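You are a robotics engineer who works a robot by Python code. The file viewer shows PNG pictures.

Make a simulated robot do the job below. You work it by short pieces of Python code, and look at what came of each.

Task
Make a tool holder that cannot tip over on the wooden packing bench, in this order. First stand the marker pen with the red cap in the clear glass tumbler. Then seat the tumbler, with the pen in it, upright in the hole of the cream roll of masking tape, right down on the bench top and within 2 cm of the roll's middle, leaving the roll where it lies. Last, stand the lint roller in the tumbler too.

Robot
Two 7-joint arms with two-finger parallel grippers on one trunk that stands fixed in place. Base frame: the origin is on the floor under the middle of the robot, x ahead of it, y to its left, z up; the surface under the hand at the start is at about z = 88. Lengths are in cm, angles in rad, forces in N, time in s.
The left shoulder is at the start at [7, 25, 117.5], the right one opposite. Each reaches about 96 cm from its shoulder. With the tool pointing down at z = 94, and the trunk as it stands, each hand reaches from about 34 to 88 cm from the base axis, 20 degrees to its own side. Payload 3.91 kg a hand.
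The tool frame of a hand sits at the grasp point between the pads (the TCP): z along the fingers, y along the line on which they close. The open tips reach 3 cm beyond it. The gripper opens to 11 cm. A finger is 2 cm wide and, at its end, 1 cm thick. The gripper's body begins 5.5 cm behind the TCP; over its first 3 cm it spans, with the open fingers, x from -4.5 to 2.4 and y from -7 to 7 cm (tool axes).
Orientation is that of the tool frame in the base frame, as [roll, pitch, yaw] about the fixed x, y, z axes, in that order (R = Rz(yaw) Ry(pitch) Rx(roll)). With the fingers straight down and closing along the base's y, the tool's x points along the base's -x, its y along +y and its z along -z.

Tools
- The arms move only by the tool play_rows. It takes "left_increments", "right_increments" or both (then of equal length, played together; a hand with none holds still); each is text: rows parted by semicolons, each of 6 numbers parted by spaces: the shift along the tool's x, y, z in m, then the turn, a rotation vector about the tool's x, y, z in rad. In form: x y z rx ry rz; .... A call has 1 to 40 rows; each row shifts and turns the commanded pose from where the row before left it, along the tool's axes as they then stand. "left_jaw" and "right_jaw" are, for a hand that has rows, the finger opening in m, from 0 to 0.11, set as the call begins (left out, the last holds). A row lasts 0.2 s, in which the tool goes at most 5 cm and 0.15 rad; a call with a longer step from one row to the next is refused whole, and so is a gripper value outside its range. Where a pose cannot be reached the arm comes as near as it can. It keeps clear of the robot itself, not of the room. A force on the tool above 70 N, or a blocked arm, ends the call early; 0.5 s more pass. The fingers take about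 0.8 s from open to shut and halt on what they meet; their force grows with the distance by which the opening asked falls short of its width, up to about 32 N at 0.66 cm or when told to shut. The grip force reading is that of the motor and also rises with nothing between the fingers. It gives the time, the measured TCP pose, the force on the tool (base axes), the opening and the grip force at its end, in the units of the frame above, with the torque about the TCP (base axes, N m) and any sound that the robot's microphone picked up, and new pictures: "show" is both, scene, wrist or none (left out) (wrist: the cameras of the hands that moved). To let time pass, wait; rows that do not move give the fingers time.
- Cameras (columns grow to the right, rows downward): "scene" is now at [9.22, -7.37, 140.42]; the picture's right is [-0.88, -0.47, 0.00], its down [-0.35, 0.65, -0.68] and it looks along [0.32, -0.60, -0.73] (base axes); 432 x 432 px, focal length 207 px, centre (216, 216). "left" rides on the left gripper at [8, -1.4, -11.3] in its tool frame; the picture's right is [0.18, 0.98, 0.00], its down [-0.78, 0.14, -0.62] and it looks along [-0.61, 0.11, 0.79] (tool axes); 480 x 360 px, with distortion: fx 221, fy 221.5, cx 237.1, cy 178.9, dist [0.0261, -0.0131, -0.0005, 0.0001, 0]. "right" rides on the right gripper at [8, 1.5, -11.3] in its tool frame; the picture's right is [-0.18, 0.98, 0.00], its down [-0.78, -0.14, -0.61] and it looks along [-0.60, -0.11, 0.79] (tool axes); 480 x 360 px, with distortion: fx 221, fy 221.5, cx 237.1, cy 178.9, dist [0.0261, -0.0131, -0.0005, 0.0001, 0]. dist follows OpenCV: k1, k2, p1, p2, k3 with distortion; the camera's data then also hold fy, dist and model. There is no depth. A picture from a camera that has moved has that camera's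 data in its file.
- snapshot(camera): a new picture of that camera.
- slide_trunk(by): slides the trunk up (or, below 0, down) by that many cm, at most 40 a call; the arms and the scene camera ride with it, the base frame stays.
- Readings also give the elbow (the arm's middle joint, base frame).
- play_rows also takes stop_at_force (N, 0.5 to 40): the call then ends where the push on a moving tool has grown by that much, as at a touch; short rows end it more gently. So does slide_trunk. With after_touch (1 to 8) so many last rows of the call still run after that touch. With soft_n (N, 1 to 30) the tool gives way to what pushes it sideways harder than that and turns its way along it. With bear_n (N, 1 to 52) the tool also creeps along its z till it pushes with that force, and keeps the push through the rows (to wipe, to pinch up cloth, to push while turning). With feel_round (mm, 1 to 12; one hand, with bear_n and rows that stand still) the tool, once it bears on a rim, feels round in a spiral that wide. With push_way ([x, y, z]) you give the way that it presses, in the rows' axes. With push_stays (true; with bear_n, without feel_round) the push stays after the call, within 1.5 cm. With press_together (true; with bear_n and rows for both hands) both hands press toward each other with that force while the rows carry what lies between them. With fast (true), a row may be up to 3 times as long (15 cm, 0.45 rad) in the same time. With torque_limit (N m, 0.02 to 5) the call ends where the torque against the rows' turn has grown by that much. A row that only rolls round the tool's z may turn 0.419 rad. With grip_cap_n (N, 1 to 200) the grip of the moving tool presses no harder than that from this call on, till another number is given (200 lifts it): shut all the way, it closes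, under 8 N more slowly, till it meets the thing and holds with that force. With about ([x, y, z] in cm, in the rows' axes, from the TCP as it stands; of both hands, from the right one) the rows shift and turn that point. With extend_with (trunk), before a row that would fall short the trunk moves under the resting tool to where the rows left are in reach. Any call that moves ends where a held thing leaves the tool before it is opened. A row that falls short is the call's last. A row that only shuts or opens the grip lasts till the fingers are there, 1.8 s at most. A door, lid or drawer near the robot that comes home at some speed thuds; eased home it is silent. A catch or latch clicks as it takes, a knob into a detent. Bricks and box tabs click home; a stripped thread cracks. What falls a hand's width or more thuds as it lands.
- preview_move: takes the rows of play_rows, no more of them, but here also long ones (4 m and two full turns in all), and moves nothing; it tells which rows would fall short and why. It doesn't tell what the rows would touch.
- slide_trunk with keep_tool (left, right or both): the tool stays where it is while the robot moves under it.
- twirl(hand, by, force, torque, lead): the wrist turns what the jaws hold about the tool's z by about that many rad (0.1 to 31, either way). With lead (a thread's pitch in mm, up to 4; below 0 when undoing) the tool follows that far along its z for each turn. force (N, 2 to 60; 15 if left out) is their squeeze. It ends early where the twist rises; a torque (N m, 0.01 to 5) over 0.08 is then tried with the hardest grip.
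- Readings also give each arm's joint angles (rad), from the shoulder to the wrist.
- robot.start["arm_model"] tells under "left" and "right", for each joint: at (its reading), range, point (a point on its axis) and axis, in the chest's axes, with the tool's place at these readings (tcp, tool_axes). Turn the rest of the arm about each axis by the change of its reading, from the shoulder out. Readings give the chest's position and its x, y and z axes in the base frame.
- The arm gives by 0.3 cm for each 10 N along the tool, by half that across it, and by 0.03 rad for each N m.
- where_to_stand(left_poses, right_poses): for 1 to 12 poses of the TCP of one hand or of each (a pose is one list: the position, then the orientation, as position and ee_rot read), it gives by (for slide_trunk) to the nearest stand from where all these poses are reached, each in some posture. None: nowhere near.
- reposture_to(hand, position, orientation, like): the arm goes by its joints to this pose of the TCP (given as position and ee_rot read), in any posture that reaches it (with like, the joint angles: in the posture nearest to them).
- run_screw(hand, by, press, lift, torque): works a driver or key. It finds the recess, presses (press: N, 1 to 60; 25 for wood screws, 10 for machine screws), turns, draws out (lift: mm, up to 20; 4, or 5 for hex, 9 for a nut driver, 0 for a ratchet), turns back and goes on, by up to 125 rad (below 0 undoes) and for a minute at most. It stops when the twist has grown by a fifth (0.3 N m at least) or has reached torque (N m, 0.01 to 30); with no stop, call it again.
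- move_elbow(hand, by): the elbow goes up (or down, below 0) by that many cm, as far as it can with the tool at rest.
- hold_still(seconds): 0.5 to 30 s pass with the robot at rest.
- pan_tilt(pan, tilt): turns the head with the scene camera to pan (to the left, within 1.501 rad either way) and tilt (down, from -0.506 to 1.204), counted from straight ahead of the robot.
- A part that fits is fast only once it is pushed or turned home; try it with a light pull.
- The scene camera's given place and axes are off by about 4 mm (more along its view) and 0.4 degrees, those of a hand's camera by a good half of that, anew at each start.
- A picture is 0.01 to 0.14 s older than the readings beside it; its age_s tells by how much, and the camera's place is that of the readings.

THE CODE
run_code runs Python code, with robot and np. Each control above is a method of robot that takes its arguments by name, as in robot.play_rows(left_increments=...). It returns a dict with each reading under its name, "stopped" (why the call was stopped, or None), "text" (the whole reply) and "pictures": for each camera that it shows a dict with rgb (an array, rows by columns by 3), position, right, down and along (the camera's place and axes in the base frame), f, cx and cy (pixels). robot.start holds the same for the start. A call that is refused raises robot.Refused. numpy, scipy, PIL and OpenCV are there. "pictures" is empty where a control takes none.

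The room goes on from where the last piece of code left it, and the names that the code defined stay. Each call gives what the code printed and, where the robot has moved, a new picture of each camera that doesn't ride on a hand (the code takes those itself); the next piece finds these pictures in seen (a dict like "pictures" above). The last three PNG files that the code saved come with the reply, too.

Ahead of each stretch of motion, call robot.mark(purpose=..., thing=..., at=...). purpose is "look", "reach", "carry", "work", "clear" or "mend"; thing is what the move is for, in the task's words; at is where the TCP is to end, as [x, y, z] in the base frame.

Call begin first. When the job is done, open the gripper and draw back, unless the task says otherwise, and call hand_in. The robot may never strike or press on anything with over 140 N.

Request:
begin()

```text
The code runs in /workdir/runs/start0.
time: 0.0
left_position: [57.34, -2.61, 119.14]
left_ee_rot: [3.14, -0.003, 3.141]
left_wrist_force: [0.2, 0.1, 0.0]
left_ft_torque: [-0.03, 0.0, -0.01]
left_width: 10.98
left_finger_force: 0.0
left_joint angles: [1.766, 0.19, -1.286, 1.438, -1.415, 1.908, -1.841]
left_elbow: [45.68, 30.63, 125.78]
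right_position: [38.81, -54.03, 119.07]
right_ee_rot: [3.139, 0.0, -3.141]
right_wrist_force: [0.4, 1.0, 0.5]
right_ft_torque: [0.01, -0.03, -0.04]
right_width: 10.98
right_finger_force: 0.2
right_joint angles: [0.393, 2.007, -0.15, 1.918, 2.042, -1.676, 0.255]
right_elbow: [2.38, -61.37, 133.6]
trunk travel left (down, up): [-61.0, 33.0]
chest position: [0.26, -0.21, 117.43]
chest axes: [[1.0, 0.0, -0.0031], [0.0, 1.0, 0.0019], [0.0031, -0.0019, 1.0]]
head pan, tilt: [-1.08, 0.82]
at 0 s; pictures: scene
```

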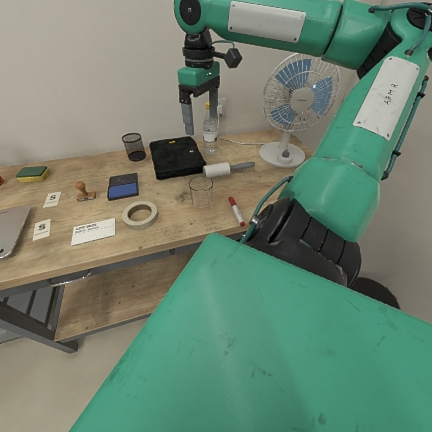

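```python
from PIL import Image
import cv2
print(robot.start.keys())
print(robot.start['text'])
print(robot.start['arm_model'])
P={}
for c in ['scene','left','right']:
    r=robot.snapshot(camera=c)
    p=r['pictures'][c]; P[c]=p
    print(c,{k:v for k,v in p.items() if k!='rgb'})
    im=Image.fromarray(p['rgb'])
    if c=='scene':
        im=im.crop((90,100,320,260)).resize((1150,800),Image.LANCZOS)
    else: im=im.resize((960,720),Image.LANCZOS)
    im.save(c+'.png')
```

```text
dict_keys(['stopped', 'text', 'time', 'left_position', 'left_ee_rot', 'left_wrist_force', 'left_ft_torque', 'left_width', 'left_finger_force', 'left_joint angles', 'left_elbow', 'right_position', 'right_ee_rot', 'right_wrist_force', 'right_ft_torque', 'right_width', 'right_finger_force', 'right_joint angles', 'right_elbow', 'trunk travel left (down, up)', 'chest position', 'chest axes', 'head pan, tilt', 'pictures', 'arm_model'])
time: 0.0
left_position: [57.34, -2.61, 119.14]
left_ee_rot: [3.14, -0.003, 3.141]
left_wrist_force: [0.2, 0.1, 0.0]
left_ft_torque: [-0.03, 0.0, -0.01]
left_width: 10.98
left_finger_force: 0.0
left_joint angles: [1.766, 0.19, -1.286, 1.438, -1.415, 1.908, -1.841]
left_elbow: [45.68, 30.63, 125.78]
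right_position: [38.81, -54.03, 119.07]
right_ee_rot: [3.139, 0.0, -3.141]
right_wrist_force: [0.4, 1.0, 0.5]
right_ft_torque: [0.01, -0.03, -0.04]
right_width: 10.98
right_finger_force: 0.2
right_joint angles: [0.393, 2.007, -0.15, 1.918, 2.042, -1.676, 0.255]
right_elbow: [2.38, -61.37, 133.6]
trunk travel left (down, up): [-61.0, 33.0]
chest position: [0.26, -0.21, 117.43]
chest axes: [[1.0, 0.0, -0.0031], [0.0, 1.0, 0.0019], [0.0031, -0.0019, 1.0]]
head pan, tilt: [-1.08, 0.82]
{'left': {'at': [1.76592, 0.19059, -1.28701, 1.43745, -1.41581, 1.90834, -1.8408], 'range': [[-1.15192, 2.96706], [-0.40143, 2.56563], [-2.56563, 2.56563], [0.03491, 2.51327], [-2.86234, 2.86234], [-2.00713, 2.00713], [-3.00197, 3.00197]], 'point': [[6.63, 17.66, 0.02], [6.63, 25.22, 0.01], [18.19, 27.5, 2.32], [45.39, 30.92, 8.35], [50.22, 20.8, 12.62], [56.51, -2.06, 21.04], [56.54, -2.08, 15.54]], 'axis': [[0.0, -1.0, 0.0019], [-0.1969, 0.0018, 0.9804], [-0.9627, -0.1897, -0.193], [0.241, -0.2767, -0.9303], [-0.25, 0.9085, -0.335], [0.9637, 0.2668, 0.0043], [-0.0053, 0.0027, 1.0]], 'slides': [False, False, False, False, False, False, False], 'tcp': [56.61, -2.11, 2.04], 'tool_axes': [[-1.0, -0.0001, -0.0053], [-0.0001, 1.0, -0.0027], [0.0053, -0.0027, -1.0]]}, 'right': {'at': [0.39287, 2.00661, -0.14923, 1.91881, 2.04291, -1.67482, 0.25464], 'range': [[-1.15192, 2.96706], [-0.40143, 2.56563], [-2.56563, 2.56563], [0.03491, 2.51327], [-2.86234, 2.86234], [-2.00713, 2.00713], [-3.00197, 3.00197]], 'point': [[6.63, -17.22, 0.09], [6.63, -24.78, 0.1], [4.68, -35.65, 4.79], [2.05, -61.14, 16.26], [13.79, -59.92, 18.45], [38.0, -53.62, 21.18], [38.03, -53.63, 15.68]], 'axis': [[0.0, -1.0, 0.0019], [-0.9226, -0.0007, -0.3858], [-0.1628, -0.9058, 0.3911], [-0.2086, 0.419, 0.8837], [0.9621, 0.2504,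 0.1084], [0.2515, -0.9679, 0.0038], [0.0054, -0.0025, -1.0]], 'slides': [False, False, False, False, False, False, False], 'tcp': [38.1, -53.67, 2.18], 'tool_axes': [[-1.0, 0.0005, -0.0054], [0.0005, 1.0, -0.0025], [0.0054, -0.0025, -1.0]]}}
scene {'position': array([  9.22,  -7.37, 140.42]), 'right': array([-0.8825, -0.4703,  0.0019]), 'down': array([-0.3459,  0.6464, -0.6801]), 'along': array([ 0.3186, -0.6008, -0.7332]), 'f': 207.2, 'cx': 216.0, 'cy': 216.0, 'age_s': 0.032}
left {'position': array([ 49.34,  -4.09, 130.36]), 'right': array([-0.1769,  0.9843,  0.0023]), 'down': array([0.7761, 0.138 , 0.6153]), 'along': array([ 0.6053,  0.1106, -0.7883]), 'f': 221.0, 'cx': 237.1, 'cy': 178.9, 'fy': 221.5, 'dist': array([ 0.0261, -0.0131, -0.0005,  0.0001,  0.    ]), 'model': 'radial', 'age_s': 0.038}
right {'position': array([ 30.85, -52.81, 130.35]), 'right': array([0.1796, 0.9837, 0.0011]), 'down': array([ 0.7758, -0.1422,  0.6148]), 'along': array([ 0.6049, -0.1096, -0.7887]), 'f': 221.0, 'cx': 237.1, 'cy': 178.9, 'fy': 221.5, 'dist': array([ 0.0261, -0.0131, -0.0005,  0.0001,  0.    ]), 'model': 'radial', 'age_s': 0.02}
at 0 s; pictures: scene.png, left.png, right.png
```

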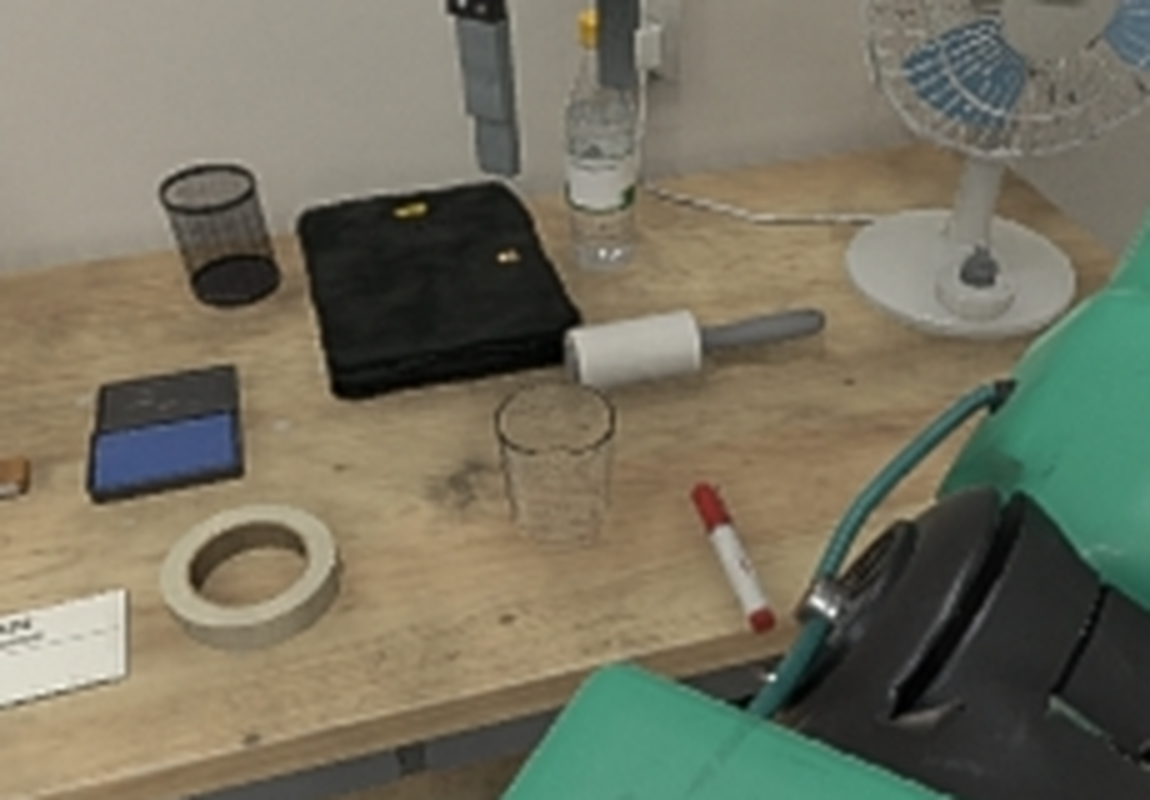

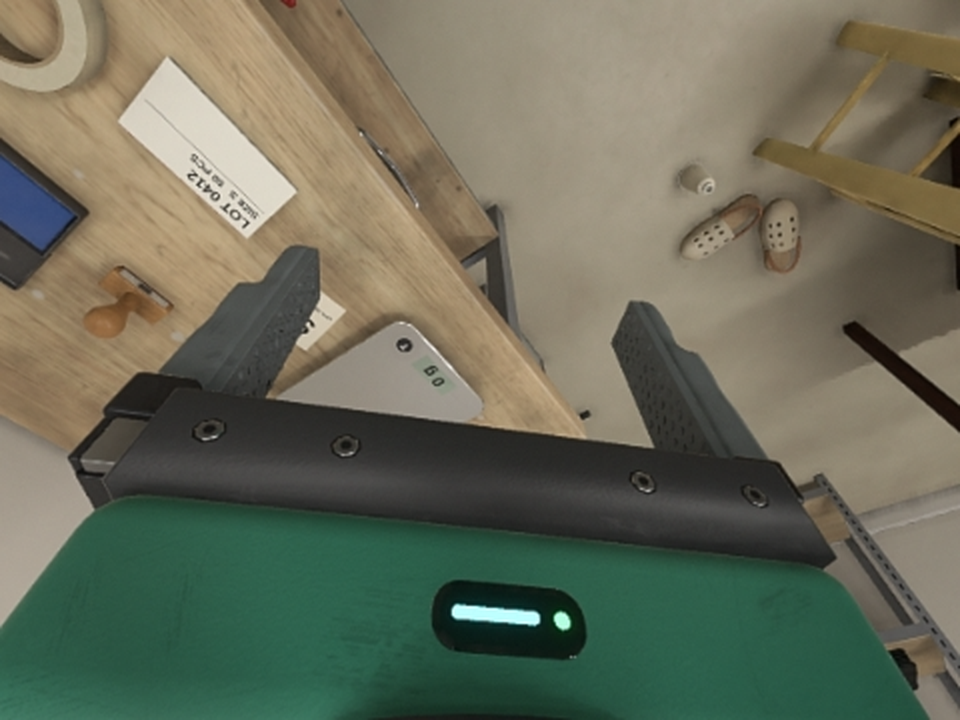

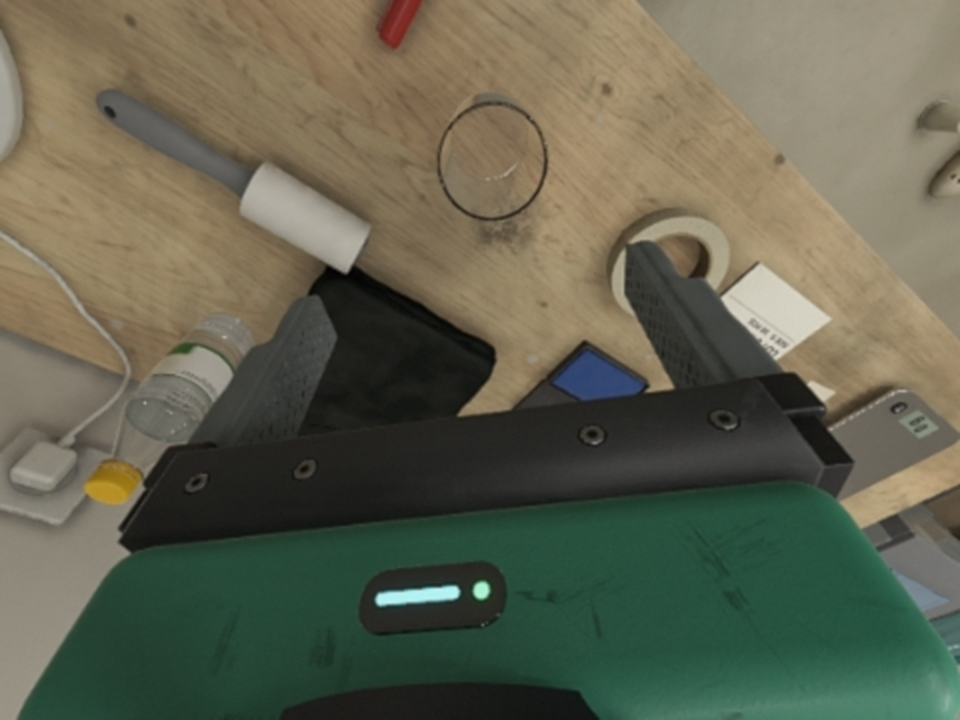

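```python
from scipy.spatial.transform import Rotation as Rot
def ray(p,u,v):
    if 'dist' in p:
        K=np.array([[p['f'],0,p['cx']],[0,p['fy'],p['cy']],[0,0,1]])
        x,y=cv2.undistortPoints(np.array([[[u,v]]],float),K,np.array(p['dist']))[0,0]
    else:
        x=(u-p['cx'])/p['f'];y=(v-p['cy'])/p['f']
    d=np.array(p['along'])+x*np.array(p['right'])+y*np.array(p['down'])
    return np.array(p['position'],float),d/np.linalg.norm(d)
def onz(p,u,v,z):
    o,d=ray(p,u,v); return o+d*(z-o[2])/d[2]
def proj(p,X):
    X=np.atleast_2d(X)-np.array(p['position'])
    c=np.stack([X@p['right'],X@p['down'],X@p['along']],1)
    if 'dist' in p:
        K=np.array([[p['f'],0,p['cx']],[0,p['fy'],p['cy']],[0,0,1]])
        return cv2.projectPoints(c,np.zeros(3),np.zeros(3),K,np.array(p['dist']))[0][:,0]
    return np.stack([p['cx']+p['f']*c[:,0]/c[:,2],p['cy']+p['f']*c[:,1]/c[:,2]],1)
def tri(*obs):
    A=np.zeros((3,3));b=np.zeros(3);R=[]
    for p,u,v in obs:
        o,d=ray(p,u,v);M=np.eye(3)-np.outer(d,d);A+=M;b+=M@o;R.append((o,M))
    X=np.linalg.solve(A,b)
    return X.round(2),[round(float(np.linalg.norm(M@(X-o))),2) for o,M in R]
def crop(p,box,s,name,pts=None,grid=10):
    x0,y0,x1,y1=box
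    im=cv2.resize(p['rgb'][y0:y1,x0:x1],None,fx=s,fy=s,interpolation=cv2.INTER_CUBIC).copy()
    if grid:
        for x in range((x0//grid+1)*grid,x1,grid):
            X=int((x-x0+.5)*s);cv2.line(im,(X,0),(X,8),(255,255,0),1);cv2.putText(im,str(x),(X-12,20),0,0.38,(255,255,0),1)
        for y in range((y0//grid+1)*grid,y1,grid):
            Y=int((y-y0+.5)*s);cv2.line(im,(0,Y),(8,Y),(255,255,0),1);cv2.putText(im,str(y),(10,Y+4),0,0.38,(255,255,0),1)
    if pts is not None:
        for u,v in proj(p,pts):
            if abs(u)<5000 and abs(v)<5000: cv2.circle(im,(int(round((u-x0+.5)*s)),int(round((v-y0+.5)*s))),1,(0,255,0),-1)
    Image.fromarray(im).save(name)
S0,R0,L0=P['scene'],P['right'],P['left']
def sc(X,Y): return (S0,90+X/5-.5,100+Y/5-.5)
def rc(X,Y): return (R0,X/2-.5,Y/2-.5)
def lc(X,Y): return (L0,X/2-.5,Y/2-.5)
print('knot',tri(sc(506,619),rc(605,90)))
print('knot2',tri(sc(251,739),rc(780,160)))
print('paper',tri(sc(126,591),rc(759,262),lc(119,122)))
print('paper',tri(sc(126,677),rc(831,319),lc(168,56)))
print('red end',tri(sc(701,487),rc(388,42)))
print('handle end',tri(sc(824,320),rc(98,97)))
print('rim',tri(sc(555,417),rc(493,160)))
crop(S0,(175,150,265,235),11,'a.png')
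crop(R0,(30,0,290,150),4,'b.png')
crop(S0,(110,185,175,240),12,'c.png')
```

```text
knot (array([ 37.8 , -43.28,  88.18]), [0.01, 0.01])
knot2 (array([ 46.13, -27.98,  88.16]), [0.02, 0.02])
paper (array([ 57.84, -29.92,  91.63]), [1.4, 3.41, 3.1])
paper (array([ 55.71, -25.24,  93.74]), [3.45, 3.65, 1.03])
red end (array([ 31.42, -59.54,  89.77]), [0.15, 0.15])
handle end (array([ 30.76, -82.23,  91.03]), [0.18, 0.18])
rim (array([ 39.08, -52.97,  97.84]), [0.11, 0.11])
at 0 s; pictures: a.png, b.png, c.png
```

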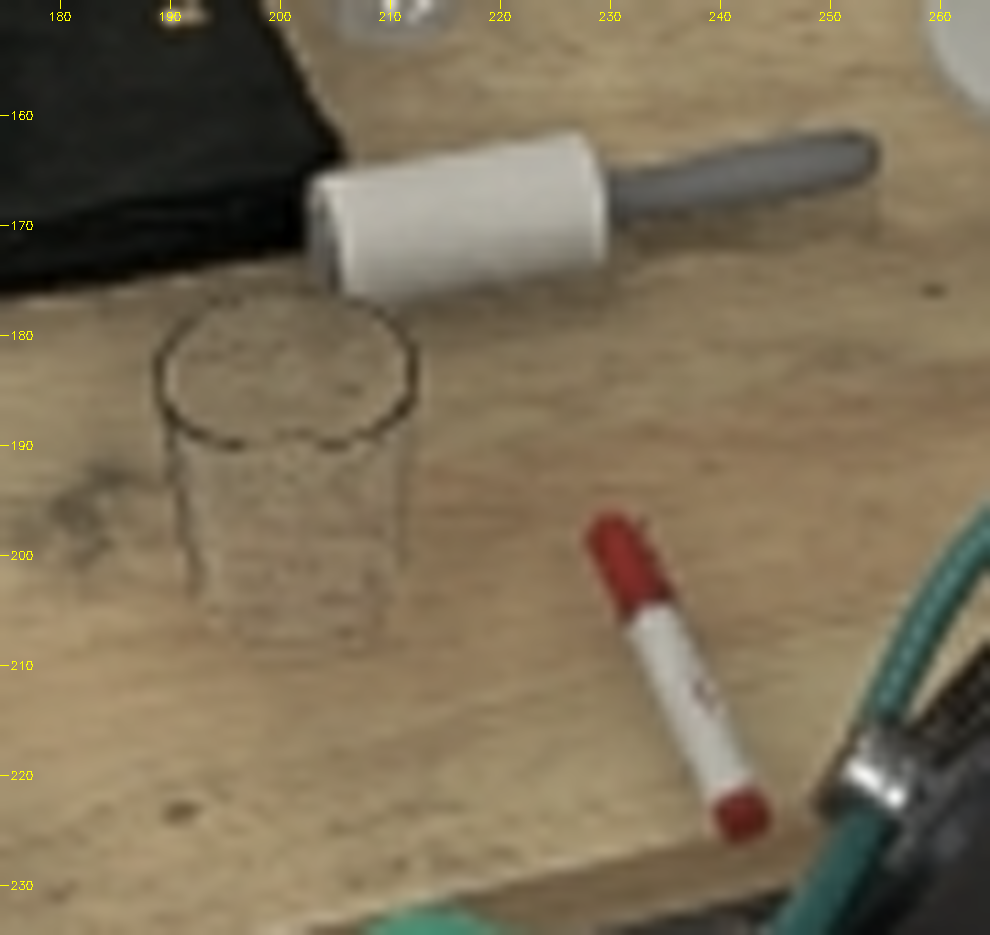

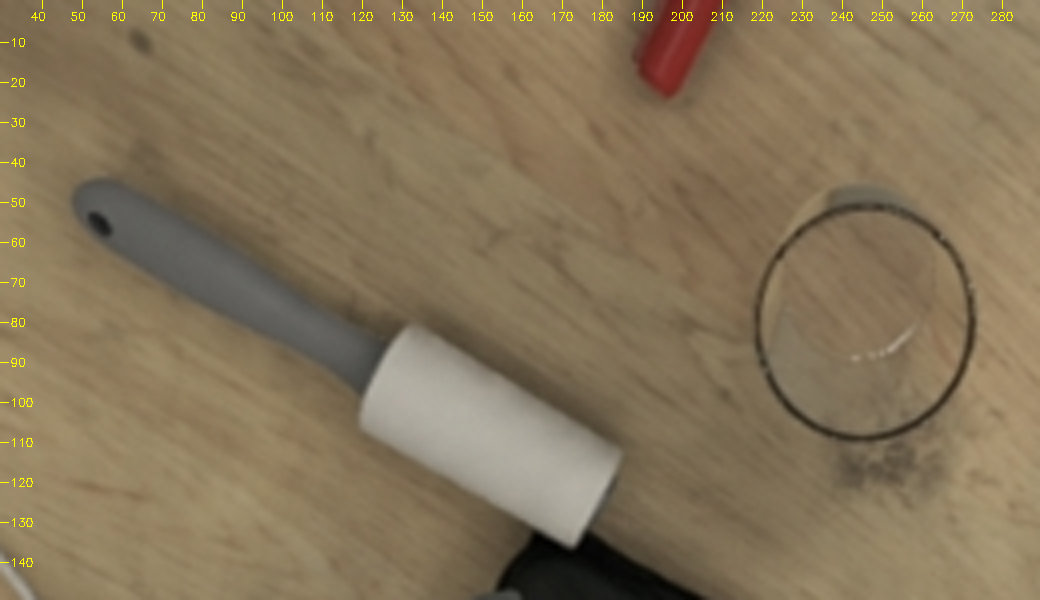

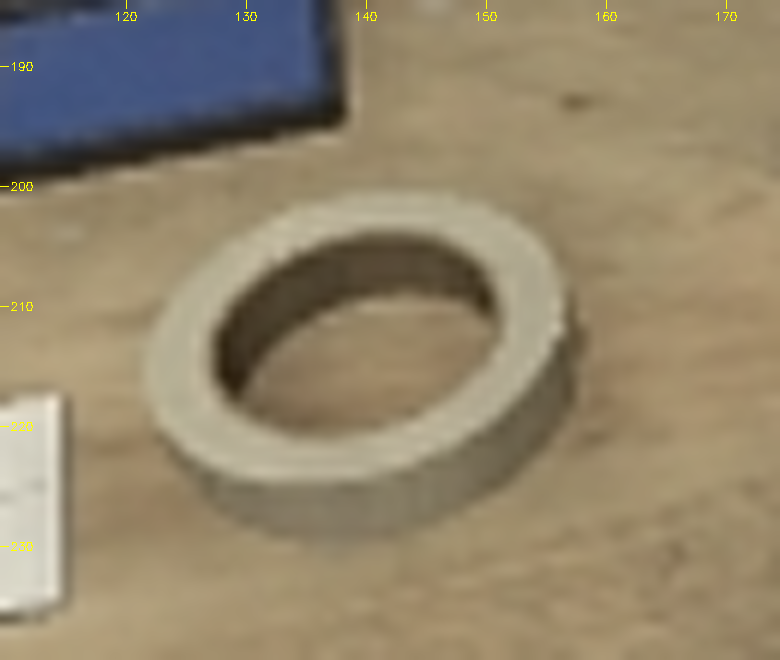

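```python
from scipy.optimize import least_squares
def A_(X,Y): return (175+X/11-.5,150+Y/11-.5)
def B_(X,Y): return (30+X/4-.5,Y/4-.5)
def C_(X,Y): return (110+X/12-.5,185+Y/12-.5)
def circ(c,r,n=60):
    t=np.linspace(0,2*np.pi,n,endpoint=False); return np.array(c)+r*np.stack([np.cos(t),np.sin(t),0*t],1)
def fitc(obs,x0,z=None):
    def f(x):
        zz=x[2] if z is None else z
        return [np.linalg.norm(onz(p,u,v,zz)[:2]-x[:2])-x[3] for p,u,v in obs]+[0 if z is None else x[2]-z]
    s=least_squares(f,x0); return s.x.round(2),np.abs(s.fun).max().round(2)
rim=[(S0,*A_(*q)) for q in [(158,375),(414,365),(230,445),(345,443),(190,322),(380,315),(175,420),(400,412)]]+[(R0,*B_(*q)) for q in [(757,322),(973,318),(866,205),(862,439),(790,236),(942,235),(788,402),(942,400)]]
print('rim',fitc(rim,[39,-53,98,4]))
ti=[(S0,*C_(*q)) for q in [(213,360),(501,305),(390,230),(325,438),(280,265),(440,398),(470,253),(235,412)]]
to=[(S0,*C_(*q)) for q in [(144,370),(566,300),(400,190),(310,482),(230,242),(480,425),(520,225),(180,445)]]
for z in [90,90.5,91]:
    print(z,fitc(ti,[53,-38,90,4],z),fitc(to,[53,-38,90,4],z))
tb=[(S0,*C_(*q)) for q in [(240,395),(280,338),(340,305),(410,293),(460,303),(490,322)]]
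tob=[(S0,*C_(*q)) for q in [(205,497),(260,530),(340,540),(430,522),(510,475),(565,410)]]
print(fitc(tb,[53,-38,88,4],88.1),fitc(tob,[53,-38,88,4],88.1))
print('pen cap end',onz(S0,*A_(604,520),89.1),'tail',onz(S0,*A_(745,820),89.1),'cap/body',onz(S0,*A_(647,612),89.1))
print('pen cap R',onz(R0,*B_(655,88),89.1),onz(R0,*B_(690,0),89.1),onz(R0,*B_(666,0),89.1),onz(R0,*B_(712,15),89.1))
for z in [90,90.5,91]:
  print(z,'roller R',[onz(R0,*B_(*q),z).round(2) for q in [(75,192),(385,375),(597,500),(412,322),(359,424),(622,454),(572,548)]])
  print(z,'roller S',[onz(S0,*A_(*q),z).round(2) for q in [(880,153),(600,195),(325,238)]])
crop(R0,(290,90,380,170),9,'a.png')
crop(L0,(0,0,90,70),9,'b.png')
crop(S0,(0,60,330,300),3,'c.png',grid=20)
```

```text
rim (array([ 39.32, -53.12,  97.58,   3.82]), np.float64(0.15))
90 (array([ 54.82, -38.09,  90.  ,   3.97]), np.float64(0.1)) (array([ 54.92, -38.13,  90.  ,   5.7 ]), np.float64(0.11))
90.5 (array([ 54.37, -37.78,  90.5 ,   3.93]), np.float64(0.1)) (array([ 54.47, -37.83,  90.5 ,   5.64]), np.float64(0.11))
91 (array([ 53.92, -37.48,  91.  ,   3.89]), np.float64(0.1)) (array([ 54.02, -37.52,  91.  ,   5.58]), np.float64(0.1))
(array([ 54.55, -37.75,  88.1 ,   3.77]), np.float64(0.02)) (array([ 54.38, -37.71,  88.1 ,   5.5 ]), np.float64(0.05))
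pen cap end [ 31.70896378 -60.31794129  89.1       ] tail [ 22.29469282 -50.30054452  89.1       ] cap/body [ 28.57214866 -56.96923668  89.1       ]
pen cap R [ 31.67657642 -59.66206488  89.1       ] [ 29.44133982 -57.6507032   89.1       ] [ 29.28777804 -58.50045585  89.1       ] [ 29.98796599 -56.9813774   89.1       ]
90 roller R [array([ 30.84, -82.87,  90.  ]), array([ 39.43, -74.33,  90.  ]), array([ 46.65, -67.14,  90.  ]), array([ 37.6 , -72.13,  90.  ]), array([ 41.24, -76.55,  90.  ]), array([ 44.68, -65.21,  90.  ]), array([ 48.86, -69.24,  90.  ])]
90 roller S [array([ 31.04, -84.07,  90.  ]), array([ 39.53, -76.23,  90.  ]), array([ 47.45, -68.77,  90.  ])]
90.5 roller R [array([ 30.84, -82.49,  90.5 ]), array([ 39.32, -74.06,  90.5 ]), array([ 46.45, -66.96,  90.5 ]), array([ 37.51, -71.89,  90.5 ]), array([ 41.11, -76.25,  90.5 ]), array([ 44.51, -65.06,  90.5 ]), array([ 48.64, -69.04,  90.5 ])]
90.5 roller S [array([ 30.82, -83.31,  90.5 ]), array([ 39.23, -75.55,  90.5 ]), array([ 47.08, -68.16,  90.5 ])]
91 roller R [array([ 30.84, -82.12,  91.  ]), array([ 39.22, -73.8 ,  91.  ]), array([ 46.26, -66.79,  91.  ]), array([ 37.43, -71.66,  91.  ]), array([ 40.98, -75.96,  91.  ]), array([ 44.34, -64.91,  91.  ]), array([ 48.42, -68.84,  91.  ])]
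91 roller S [array([ 30.6 , -82.55,  91.  ]), array([ 38.93, -74.87,  91.  ]), array([ 46.7 , -67.55,  91.  ])]
at 0 s; pictures: a.png, b.png, c.png
```

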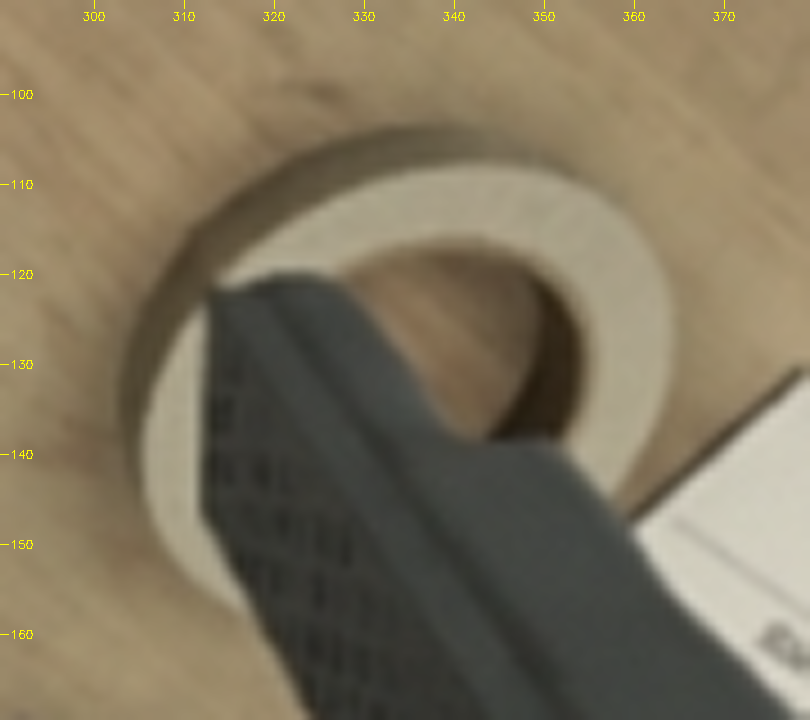

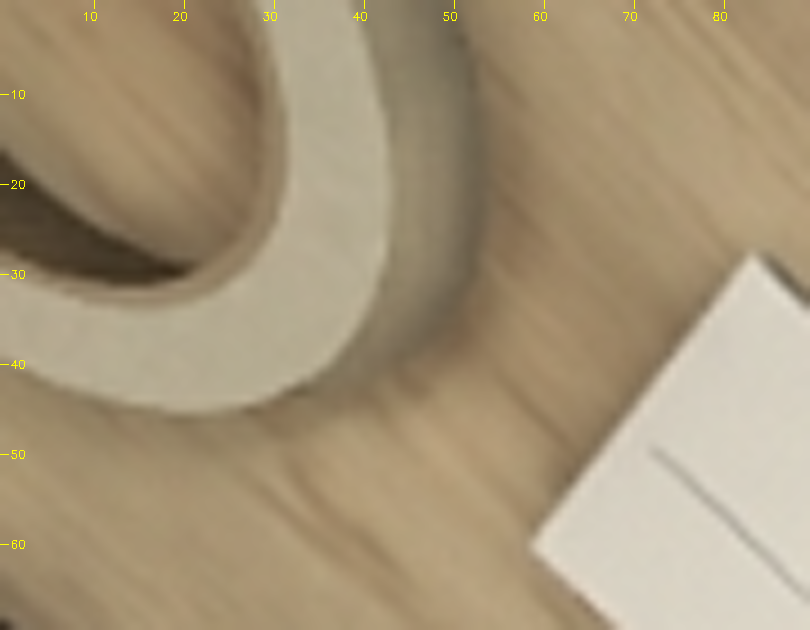

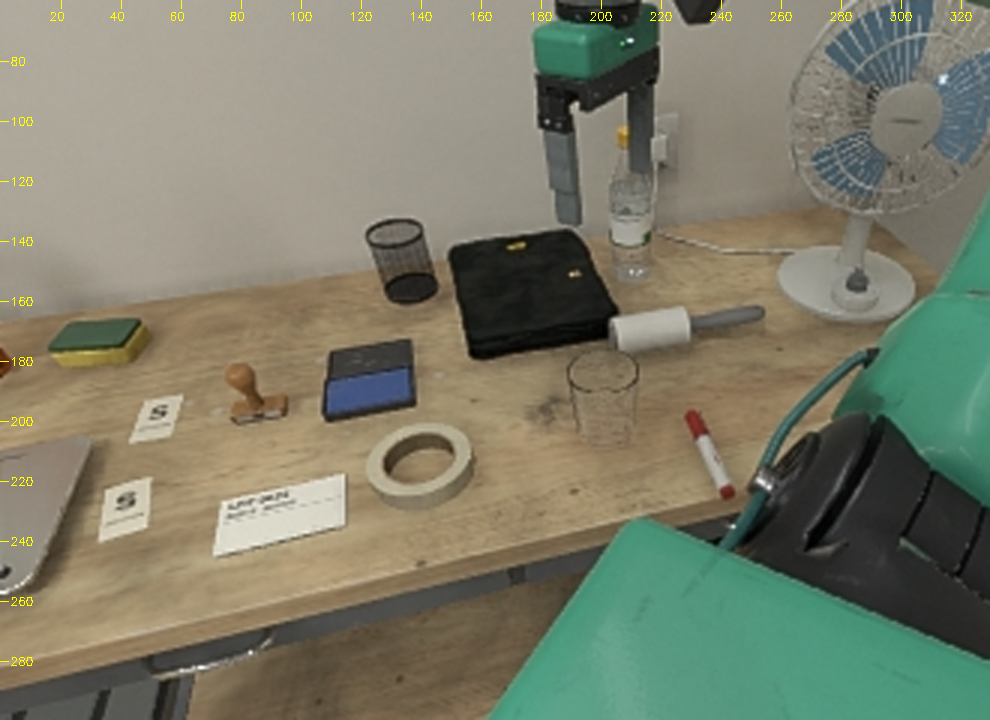

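```python
from scipy.spatial.transform import Slerp
from scipy.interpolate import BSpline
ez=np.array([0,0,1.])
def unit(v): v=np.array(v,float); return v/np.linalg.norm(v)
def hd(deg): a=np.radians(deg); return np.array([np.cos(a),np.sin(a),0])
def frame(deg,t):
    d=hd(deg);t=np.radians(t);z=-np.cos(t)*ez+np.sin(t)*d;x=np.cos(t)*d+np.sin(t)*ez
    return Rot.from_matrix(np.stack([x,np.cross(z,x),z],1))
def pose(r): return np.array(r['right_position'],float),Rot.from_euler('xyz',r['right_ee_rot'])
def rows(p0,poses):
    out=[];p,R=p0
    for q,Q in poses:
        out.append(' '.join('%.5f'%v for v in [*(R.inv().apply(q-p)/100),*(R.inv()*Q).as_rotvec()]));p,R=q,Q
    return '; '.join(out)
def path(way,v=3.5,w=0.12,nmin=3):
    # smooth B-spline through control poses (ends are met), eased in and out
    n=len(way);k=min(2,n-1)
    kn=np.r_[[0]*k,np.linspace(0,1,n-k+1),[1]*k]
    R0_=way[0][1]
    C=np.array([np.r_[p,(R0_.inv()*R).as_rotvec()] for p,R in way])
    sp=BSpline(kn,C,k);u=np.linspace(0,1,400);X=sp(u)
    Rs=R0_*Rot.from_rotvec(X[:,3:])
    ds=np.maximum(np.linalg.norm(np.diff(X[:,:3],axis=0),axis=1)/v,(Rs[:-1].inv()*Rs[1:]).magnitude()/w)+1e-9
    s=np.r_[0,np.cumsum(ds)]
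    N=max(nmin,int(np.ceil(s[-1]+2)))
    sp_=np.minimum(1,np.minimum(np.arange(1,N+1),np.arange(N,0,-1))/3.)
    f=np.cumsum(sp_)/sp_.sum()
    Y=sp(np.interp(f*s[-1],s,u))
    return [(y[:3],R0_*Rot.from_rotvec(y[3:])) for y in Y]
def brief(r):
    print({k:r[k] for k in ['stopped','time','right_position','right_ee_rot','right_wrist_force','right_ft_torque','right_width','right_finger_force','right_joint angles','right_elbow','chest position'] if k in r})
    for l in r['text'].split('\n'):
        if not l.startswith(('left_','right_','time','chest','trunk','head')): print('  >',l)
cmd=pose(robot.start)
def play(poses,**kw):
    global cmd,last
    r=robot.play_rows(right_increments=rows(cmd,poses),**kw);last=r
    cmd=poses[-1];m=pose(r);brief(r)
    print('err',(m[0]-cmd[0]).round(2),(m[1]*cmd[1].inv()).as_rotvec().round(3))
    if r['stopped']: cmd=m
    return r
A=np.array
plan=[(A([33,-61.5,98.]),frame(134,25)),(A([31,-59.4,91.5]),frame(134,25)),(A([33,-58,106.]),frame(134,5)),(A([42,-56,112.]),frame(134,-40)),(A([40.5,-54.3,102.]),frame(134,-40)),(A([39.3,-53.1,95.5]),frame(134,-40)),(A([47,-45,101.]),frame(140,-40)),(A([54.4,-37.8,95.5]),frame(150,-40)),(A([48,-38,108.]),frame(160,-30)),(A([46,-67,101.]),frame(225,30)),(A([43,-70,91.5]),frame(225,30)),(A([46,-60,112.]),frame(225,0)),(A([54,-38,118.]),frame(225,-55)),(A([54,-38,106.]),frame(225,-55))]
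print(robot.preview_move(right_increments=rows(cmd,plan))['text'])
print('fan',onz(*sc(960,275),89),'bottle',onz(*sc(603,255),88.1),tri(sc(590,15),rc(110,484)))
```

```text
every row is in reach
fan [ 23.00592702 -98.57037525  89.        ] bottle [ 54.95925948 -87.29931833  88.1       ] (array([ 52.16, -82.09, 111.47]), [0.51, 0.51])
at 0 s; pictures: scene
```

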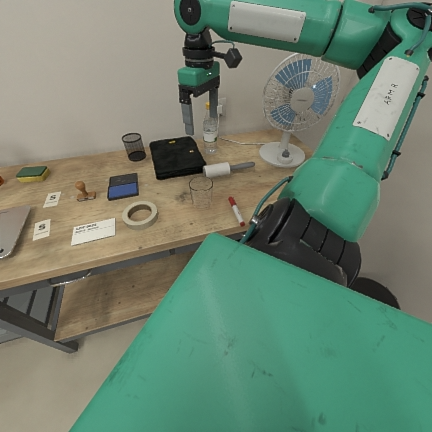

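```python
p0,Rr=pose(robot.start)
def toolray(X,Y):
    o,d=ray(*rc(X,Y)); return Rr.inv().apply(o-p0),Rr.inv().apply(d)
for nm,q in dict(railL=(172,449),railR=(760,378),railL2=(132,545),railR2=(822,480),fbR=(795,374),fbR2=(852,462),fbL=(120,528),greenL=(130,555),greenR=(825,492),greenL2=(20,715),greenR2=(958,680)).items():
    o,d=toolray(*q); print(nm,(o+d*(-5.5-o[2])/d[2]).round(2),(o+d*(2.4-o[0])/d[0]).round(2))
for q in [(627,246),(655,243),(625,292),(320,296),(298,299),(337,338)]:
    o,d=toolray(*q); print('tip',(o+d*(3-o[2])/d[2]).round(2))
TC=A([39.3,-53.1,97.6])
def clear(p,R,hw=7):
    pts=np.concatenate([circ(TC-[0,0,h],3.95-0.07*h) for h in range(0,9)])
    q=R.inv().apply(pts-p)
    lo=A([-4.5,-hw,-14]);hi=A([2.4,hw,-5.5])
    d=np.maximum(lo-q,q-hi)
    return (np.linalg.norm(np.maximum(d,0),axis=1)+np.minimum(d.max(1),0)).min().round(2)
capend=A([31.7,-59.9,89.05])
for s in [1.8,3]:
 for t in [0,15,25]:
  for ro in [0,8,12,16]:
    R=Rot.from_rotvec(-hd(134)*np.radians(ro))*frame(134,t)
    p=capend+s*hd(134)-R.apply([0,0,2.4])
    print(s,t,ro,p.round(1),clear(p,R),clear(p,R,6.2))
```

```text
railL [ 2.39 -5.79 -5.5 ] [ 2.4  -5.78 -5.51]
railR [ 2.25  5.12 -5.5 ] [ 2.4   5.02 -5.65]
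railL2 [-0.62 -8.81 -5.5 ] [ 2.4  -5.27 -7.53]
railR2 [-0.89  6.94 -5.5 ] [ 2.4   4.82 -7.65]
fbR [ 2.24  5.67 -5.5 ] [ 2.4   5.55 -5.66]
fbR2 [-0.38  7.35 -5.5 ] [ 2.4   5.32 -7.43]
fbL [ 0.1 -8.6 -5.5] [ 2.4  -5.72 -7.19]
greenL [-1.03 -9.16 -5.5 ] [ 2.4  -5.19 -7.7 ]
greenR [-1.34  7.12 -5.5 ] [ 2.4   4.76 -7.82]
greenL2 [-12.46 -22.91  -5.5 ] [ 2.4  -5.33 -9.7 ]
greenR2 [-14.74  15.51  -5.5 ] [ 2.4   4.74 -9.86]
tip [0.86 5.18 3.  ]
tip [0.79 6.11 3.  ]
tip [-0.94  5.16  3.  ]
tip [ 0.9  -5.87  3.  ]
tip [ 0.93 -6.71  3.  ]
tip [-1.   -5.95  3.  ]
1.8 0 0 [ 30.4 -58.6  91.4] -0.65 0.04
1.8 0 8 [ 30.2 -58.8  91.4] 0.48 1.21
1.8 0 12 [ 30.1 -59.   91.4] 1.22 1.88
1.8 0 16 [ 30.  -59.1  91.4] 1.95 2.57
1.8 15 0 [ 30.9 -59.1  91.4] -0.76 0.04
1.8 15 8 [ 30.6 -59.3  91.3] 0.37 1.17
1.8 15 12 [ 30.5 -59.4  91.3] 0.99 1.75
1.8 15 16 [ 30.4 -59.5  91.3] 1.67 2.38
1.8 25 0 [ 31.2 -59.3  91.2] -0.75 0.04
1.8 25 8 [ 30.9 -59.5  91.2] 0.38 1.18
1.8 25 12 [ 30.8 -59.6  91.2] 0.99 1.75
1.8 25 16 [ 30.7 -59.8  91.1] 1.63 2.36
3 0 0 [ 29.6 -57.7  91.4] -0.65 0.04
3 0 8 [ 29.4 -58.   91.4] 0.48 1.21
3 0 12 [ 29.3 -58.1  91.4] 1.22 1.88
3 0 16 [ 29.1 -58.2  91.4] 1.95 2.57
3 15 0 [ 30.  -58.2  91.4] -0.76 0.04
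3 15 8 [ 29.8 -58.4  91.3] 0.37 1.17
3 15 12 [ 29.7 -58.5  91.3] 0.9 1.7
3 15 16 [ 29.6 -58.6  91.3] 1.52 2.27
3 25 0 [ 30.3 -58.5  91.2] -0.76 0.04
3 25 8 [ 30.1 -58.7  91.2] 0.37 1.17
3 25 12 [ 30.  -58.8  91.2] 0.89 1.69
3 25 16 [ 29.9 -58.9  91.1] 1.44 2.21
at 0 s; pictures: none, as the robot has not moved
```

```python
def fix(r,c='right'):
    p=dict(r['pictures'][c]);R=pose(r)[1]
    p['position']=np.array(p['position'])+R.apply([0.05,0.35,0]);p['tcp']=pose(r);return p
Rg=Rot.from_rotvec(-hd(134)*np.radians(6))*frame(134,25)
pg=capend+A([0,0.1,0])+2.0*hd(134)-Rg.apply([0,0,2.5])
pre=pg-Rg.apply([0,0,6.5])
robot.mark(purpose='reach',thing='marker pen with the red cap',at=pg.round(1).tolist())
r=play(path([cmd,(pre-Rg.apply([0,0,6]),Rg),(pre,Rg)]),right_jaw=0.045,show='both')
R1=fix(r);S1=r['pictures']['scene']
crop(R1,(0,0,480,360),2,'a.png',grid=20)
crop(R1,(160,0,340,180),5,'b.png')
```

```text
{'stopped': None, 'time': 3.5, 'right_position': [32.19, -61.84, 97.35], 'right_ee_rot': [3.026, -0.431, 2.389], 'right_wrist_force': [-0.5, 0.4, -0.4], 'right_ft_torque': [0.04, -0.02, -0.04], 'right_width': 4.57, 'right_finger_force': 0.1, 'right_joint angles': [0.435, 1.941, -0.86, 1.751, 2.206, -1.428, 0.564], 'right_elbow': [2.61, -62.81, 129.9], 'chest position': [0.25, -0.24, 117.43]}
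  > right joints allow a turn about the tool's z of: [2.967, -3.665]
err [-0.15 -0.15  0.19] [-0.002 -0.002  0.001]
at 3 s; pictures: scene, a.png, b.png
```

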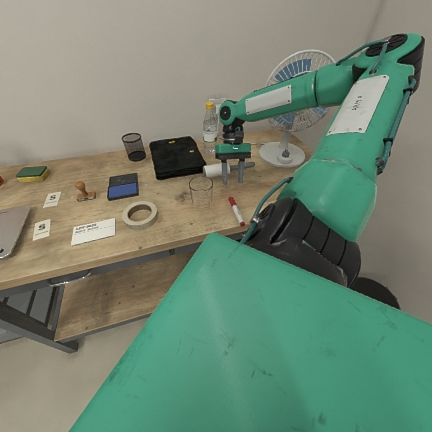

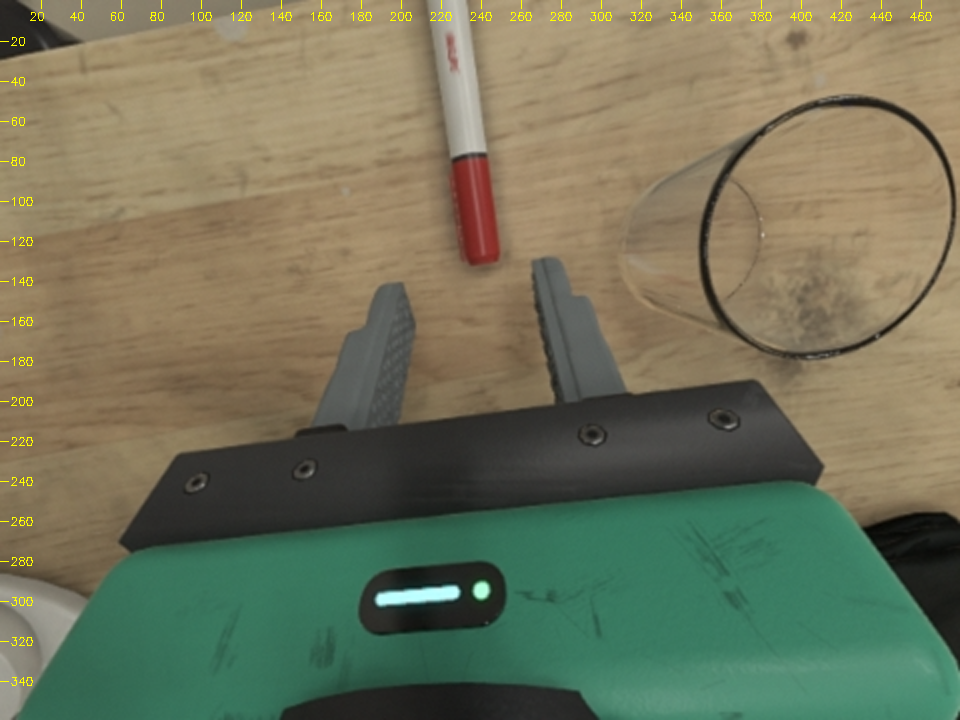

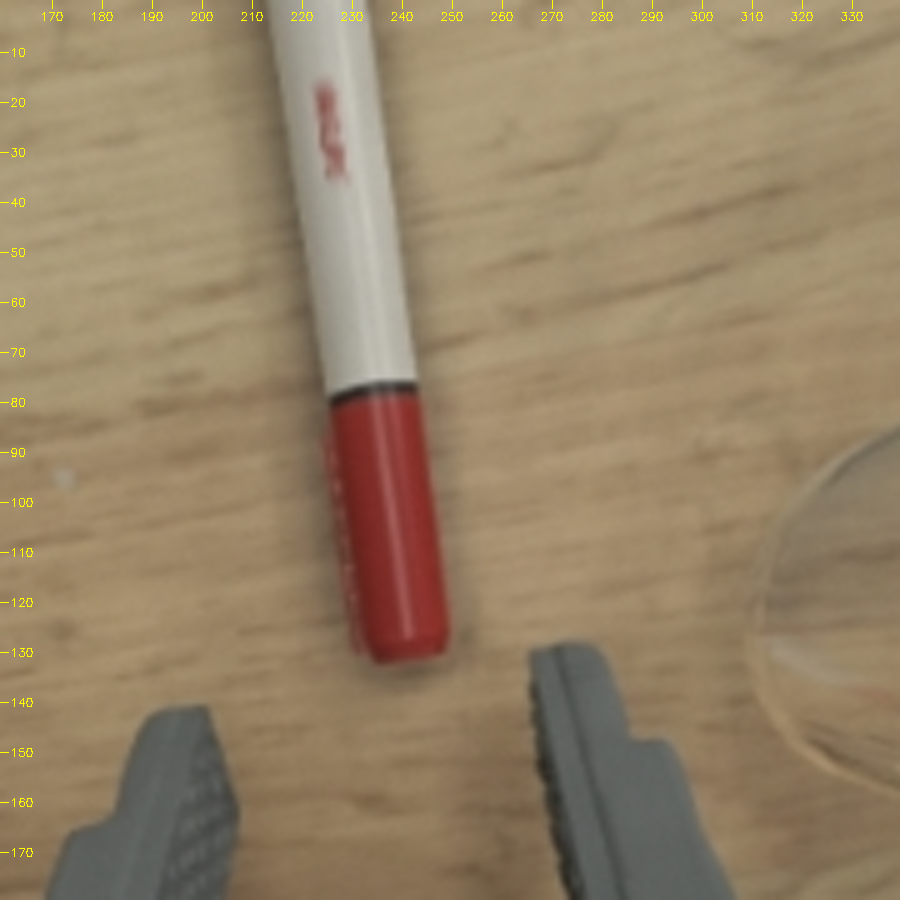

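```python
R0f=dict(R0);R0f['position']=R0['position']+Rr.apply([0.05,0.35,0])
def b1(X,Y): return (R1,160+X/5-.5,Y/5-.5)
def a1(X,Y): return (R1,X/2-.5,Y/2-.5)
print('knot',tri(a1(796,39),(R0f,*rc(605,90)[1:])),tri(a1(796,39),(R0f,*rc(605,90)[1:]),sc(506,619)))
for q in [(270,0),(368,0),(328,395),(418,385),(364,640),(450,630),(408,658)]: print(onz(*b1(*q),89.0).round(2))
def tooltip(o):
    p,R=o[0]['tcp'];oo,d=ray(*o);oo=R.inv().apply(oo-p);d=R.inv().apply(d);return (oo+d*(3-oo[2])/d[2]).round(2)
print(tooltip(b1(208,706)),tooltip(b1(528,650)),tooltip(b1(240,815)))
rimR=[(R0f,*B_(*q)) for q in [(757,322),(973,318),(866,205),(862,439),(790,236),(942,235),(788,402),(942,400)]]+[a1(*q) for q in [(704,245),(850,100),(954,210),(810,356),(760,135),(725,327),(890,329),(925,130)]]
c,_=fitc(rimR,[39,-53,98,4]);print(c,_)
print('base',fitc([a1(*q) for q in [(618,255),(630,210),(660,178),(630,292),(660,313)]],[39,-53,88,3],88.1))
print('inner base',fitc([a1(*q) for q in [(735,181),(755,205),(763,235),(752,272),(728,297),(625,250)]],[39,-53,88,3],89))
crop(R1,(295,35,480,195),5,'a.png',pts=np.r_[circ(c[:3],c[3]),circ([c[0],c[1],88.1],3.2)])
crop(R1,(295,35,480,195),5,'b.png')
```

```text
knot (array([ 37.73, -42.99,  88.48]), [0.01, 0.01]) (array([ 37.68, -43.03,  88.52]), [0.05, 0.04, 0.07])
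[ 23.4  -51.63  89.  ]
[ 24.77 -50.65  89.  ]
[ 27.72 -56.24  89.  ]
[ 28.99 -55.14  89.  ]
[ 30.76 -59.49  89.  ]
[ 32.03 -58.38  89.  ]
[ 31.66 -59.28  89.  ]
[ 0.92 -2.1   3.  ] [0.96 2.57 3.  ] [-1.   -2.14  3.  ]
[ 39.42 -52.81  97.4    3.8 ] 0.16
base (array([ 39.86, -52.55,  88.1 ,   3.66]), np.float64(0.04))
inner base (array([ 39.62, -52.68,  89.  ,   3.34]), np.float64(0.06))
at 3 s; pictures: a.png, b.png
```

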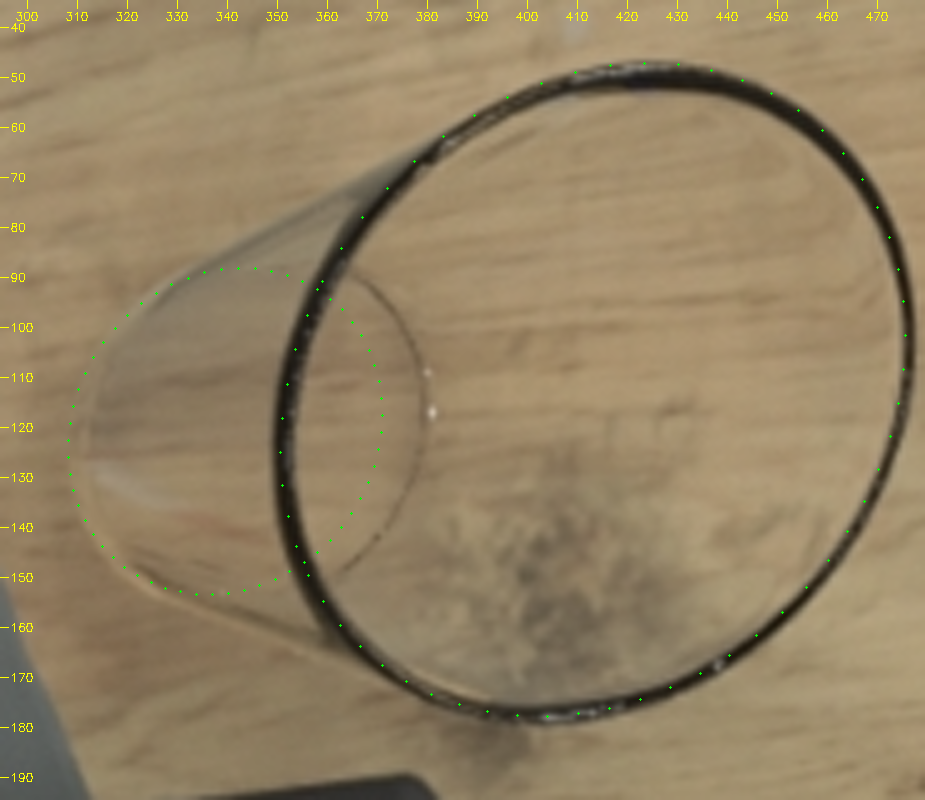

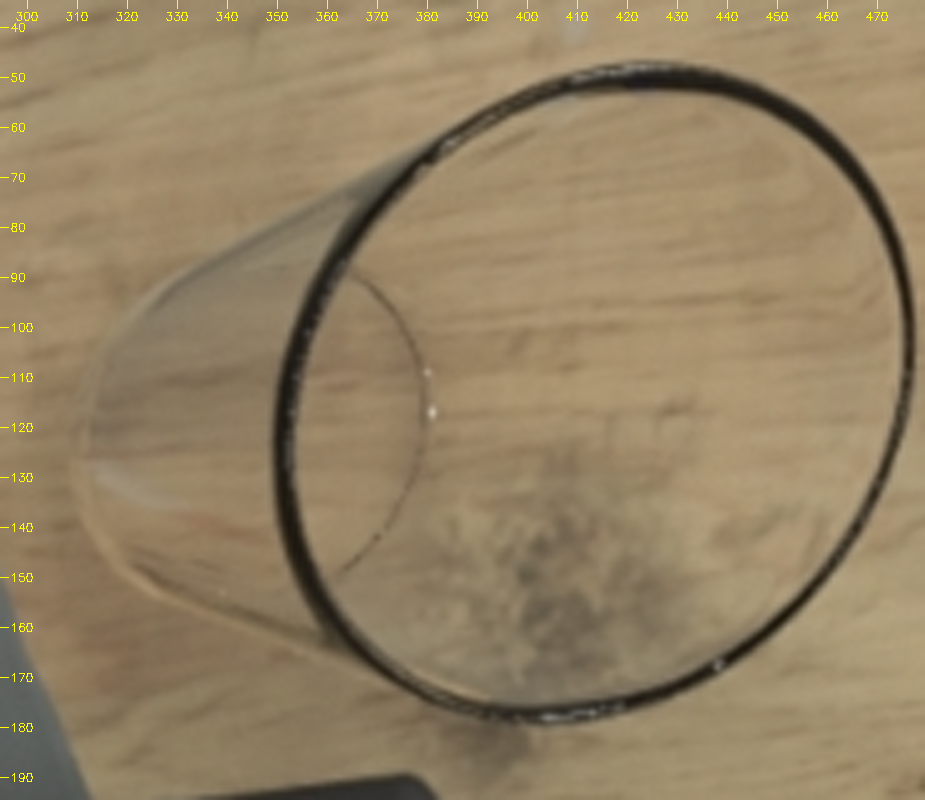

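```python
print(Rr.inv().apply(R0['position']-p0))
p,R=pose(r);print(R.inv().apply(r['pictures']['right']['position']-p), cmd[0], cmd[1].as_euler('xyz'))
for i in range(3):
    s=robot.snapshot(camera='right');print(s.keys() if i==0 else '', s['text'] if i==0 else '');pp=s['pictures']['right']
    print(pp['position'],pp['along'],cmd[1].inv().apply(pp['position']-cmd[0]),R.inv().apply(pp['along']),R.inv().apply(pp['right']))
```

```text
[  7.95927556   1.25395829 -11.27678682]
[  8.01047062   1.48852919 -11.37681596] [ 32.33954143 -61.68965152  97.16208644] [ 3.0261387  -0.43377935  2.38744507]
dict_keys(['stopped', 'text', 'taken', 'pictures']) taken
[ 30.49 -60.02 111.12] [ 0.1478 -0.1624 -0.9756] [  8.1270332    1.28932252 -11.54646566] [-0.60645599 -0.10907967  0.78760823] [-0.17849574  0.98392368 -0.00118415]
 
[ 30.49 -60.02 111.12] [ 0.1478 -0.1624 -0.9756] [  8.1270332    1.28932252 -11.54646566] [-0.60645599 -0.10907967  0.78760823] [-0.17849574  0.98392368 -0.00118415]
 
[ 30.49 -60.02 111.12] [ 0.1478 -0.1624 -0.9756] [  8.1270332    1.28932252 -11.54646566] [-0.60645599 -0.10907967  0.78760823] [-0.17849574  0.98392368 -0.00118415]
at 3 s; pictures: none, as the robot has not moved
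```

```python
def fix(r,c='right'):
    p=dict(r['pictures'][c]);R=pose(r)[1]
    p['position']=np.array(p['position'])+R.apply([0.05,0.11,0]);p['tcp']=pose(r);return p
R1=fix(r);R0f=dict(R0);R0f['position']=R0['position']+Rr.apply([0.05,0.11,0])
print('knot',tri(a1(796,39),(R0f,*rc(605,90)[1:])),tri(a1(796,39),(R0f,*rc(605,90)[1:]),sc(506,619)))
for q in [(319,0),(373,390),(407,635),(408,658)]: print(onz(*b1(*q),89.0).round(2))
r0=[(R0f,*B_(*q)) for q in [(757,322),(973,318),(866,205),(862,439),(790,236),(942,235),(788,402),(942,400)]]
def t1(X,Y): return (R1,295+X/5-.5,35+Y/5-.5)
r1=[t1(*q) for q in [(284,440),(340,265),(430,155),(540,88),(650,72),(780,112),(870,210),(909,340),(880,490),(790,620),(680,692),(550,718),(420,690),(325,600)]]
rs=[(S0,*A_(*q)) for q in [(158,375),(414,365),(230,445),(345,443),(190,322),(380,315),(175,420),(400,412)]]
print(fitc(r0+r1,[39,-53,98,4]),fitc(r0+r1+rs,[39,-53,98,4]))
for z in [97.2,97.5,97.8]: print(fitc(r1,[39,-53,98,4],z),fitc(r0,[39,-53,98,4],z))
for z in [88.8,89.2,89.6,90]: print('inner base',fitc([t1(*q) for q in [(350,272),(400,330),(424,410),(405,505),(340,578),(90,450),(130,330),(140,555)]],[39,-53,88,3],z))
```

```text
knot (array([ 37.63, -43.21,  88.5 ]), [0.08, 0.08]) (array([ 37.66, -43.15,  88.39]), [0.09, 0.08, 0.02])
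[ 23.92 -51.32  89.  ]
[ 28.18 -55.86  89.  ]
[ 31.22 -59.1   89.  ]
[ 31.49 -59.45  89.  ]
(array([ 39.36, -53.  ,  97.35,   3.8 ]), np.float64(0.08)) (array([ 39.27, -53.08,  97.55,   3.79]), np.float64(0.17))
(array([ 39.46, -52.92,  97.2 ,   3.84]), np.float64(0.08)) (array([ 39.39, -52.99,  97.2 ,   3.82]), np.float64(0.08))
(array([ 39.27, -53.07,  97.5 ,   3.76]), np.float64(0.08)) (array([ 39.32, -52.99,  97.5 ,   3.79]), np.float64(0.08))
(array([ 39.08, -53.22,  97.8 ,   3.68]), np.float64(0.08)) (array([ 39.24, -52.99,  97.8 ,   3.76]), np.float64(0.08))
inner base (array([ 39.54, -52.81,  88.8 ,   3.31]), np.float64(0.15))
inner base (array([ 39.38, -52.93,  89.2 ,   3.25]), np.float64(0.15))
inner base (array([ 39.22, -53.06,  89.6 ,   3.19]), np.float64(0.15))
inner base (array([ 39.06, -53.19,  90.  ,   3.13]), np.float64(0.14))
at 3 s; pictures: none, as the robot has not moved
```

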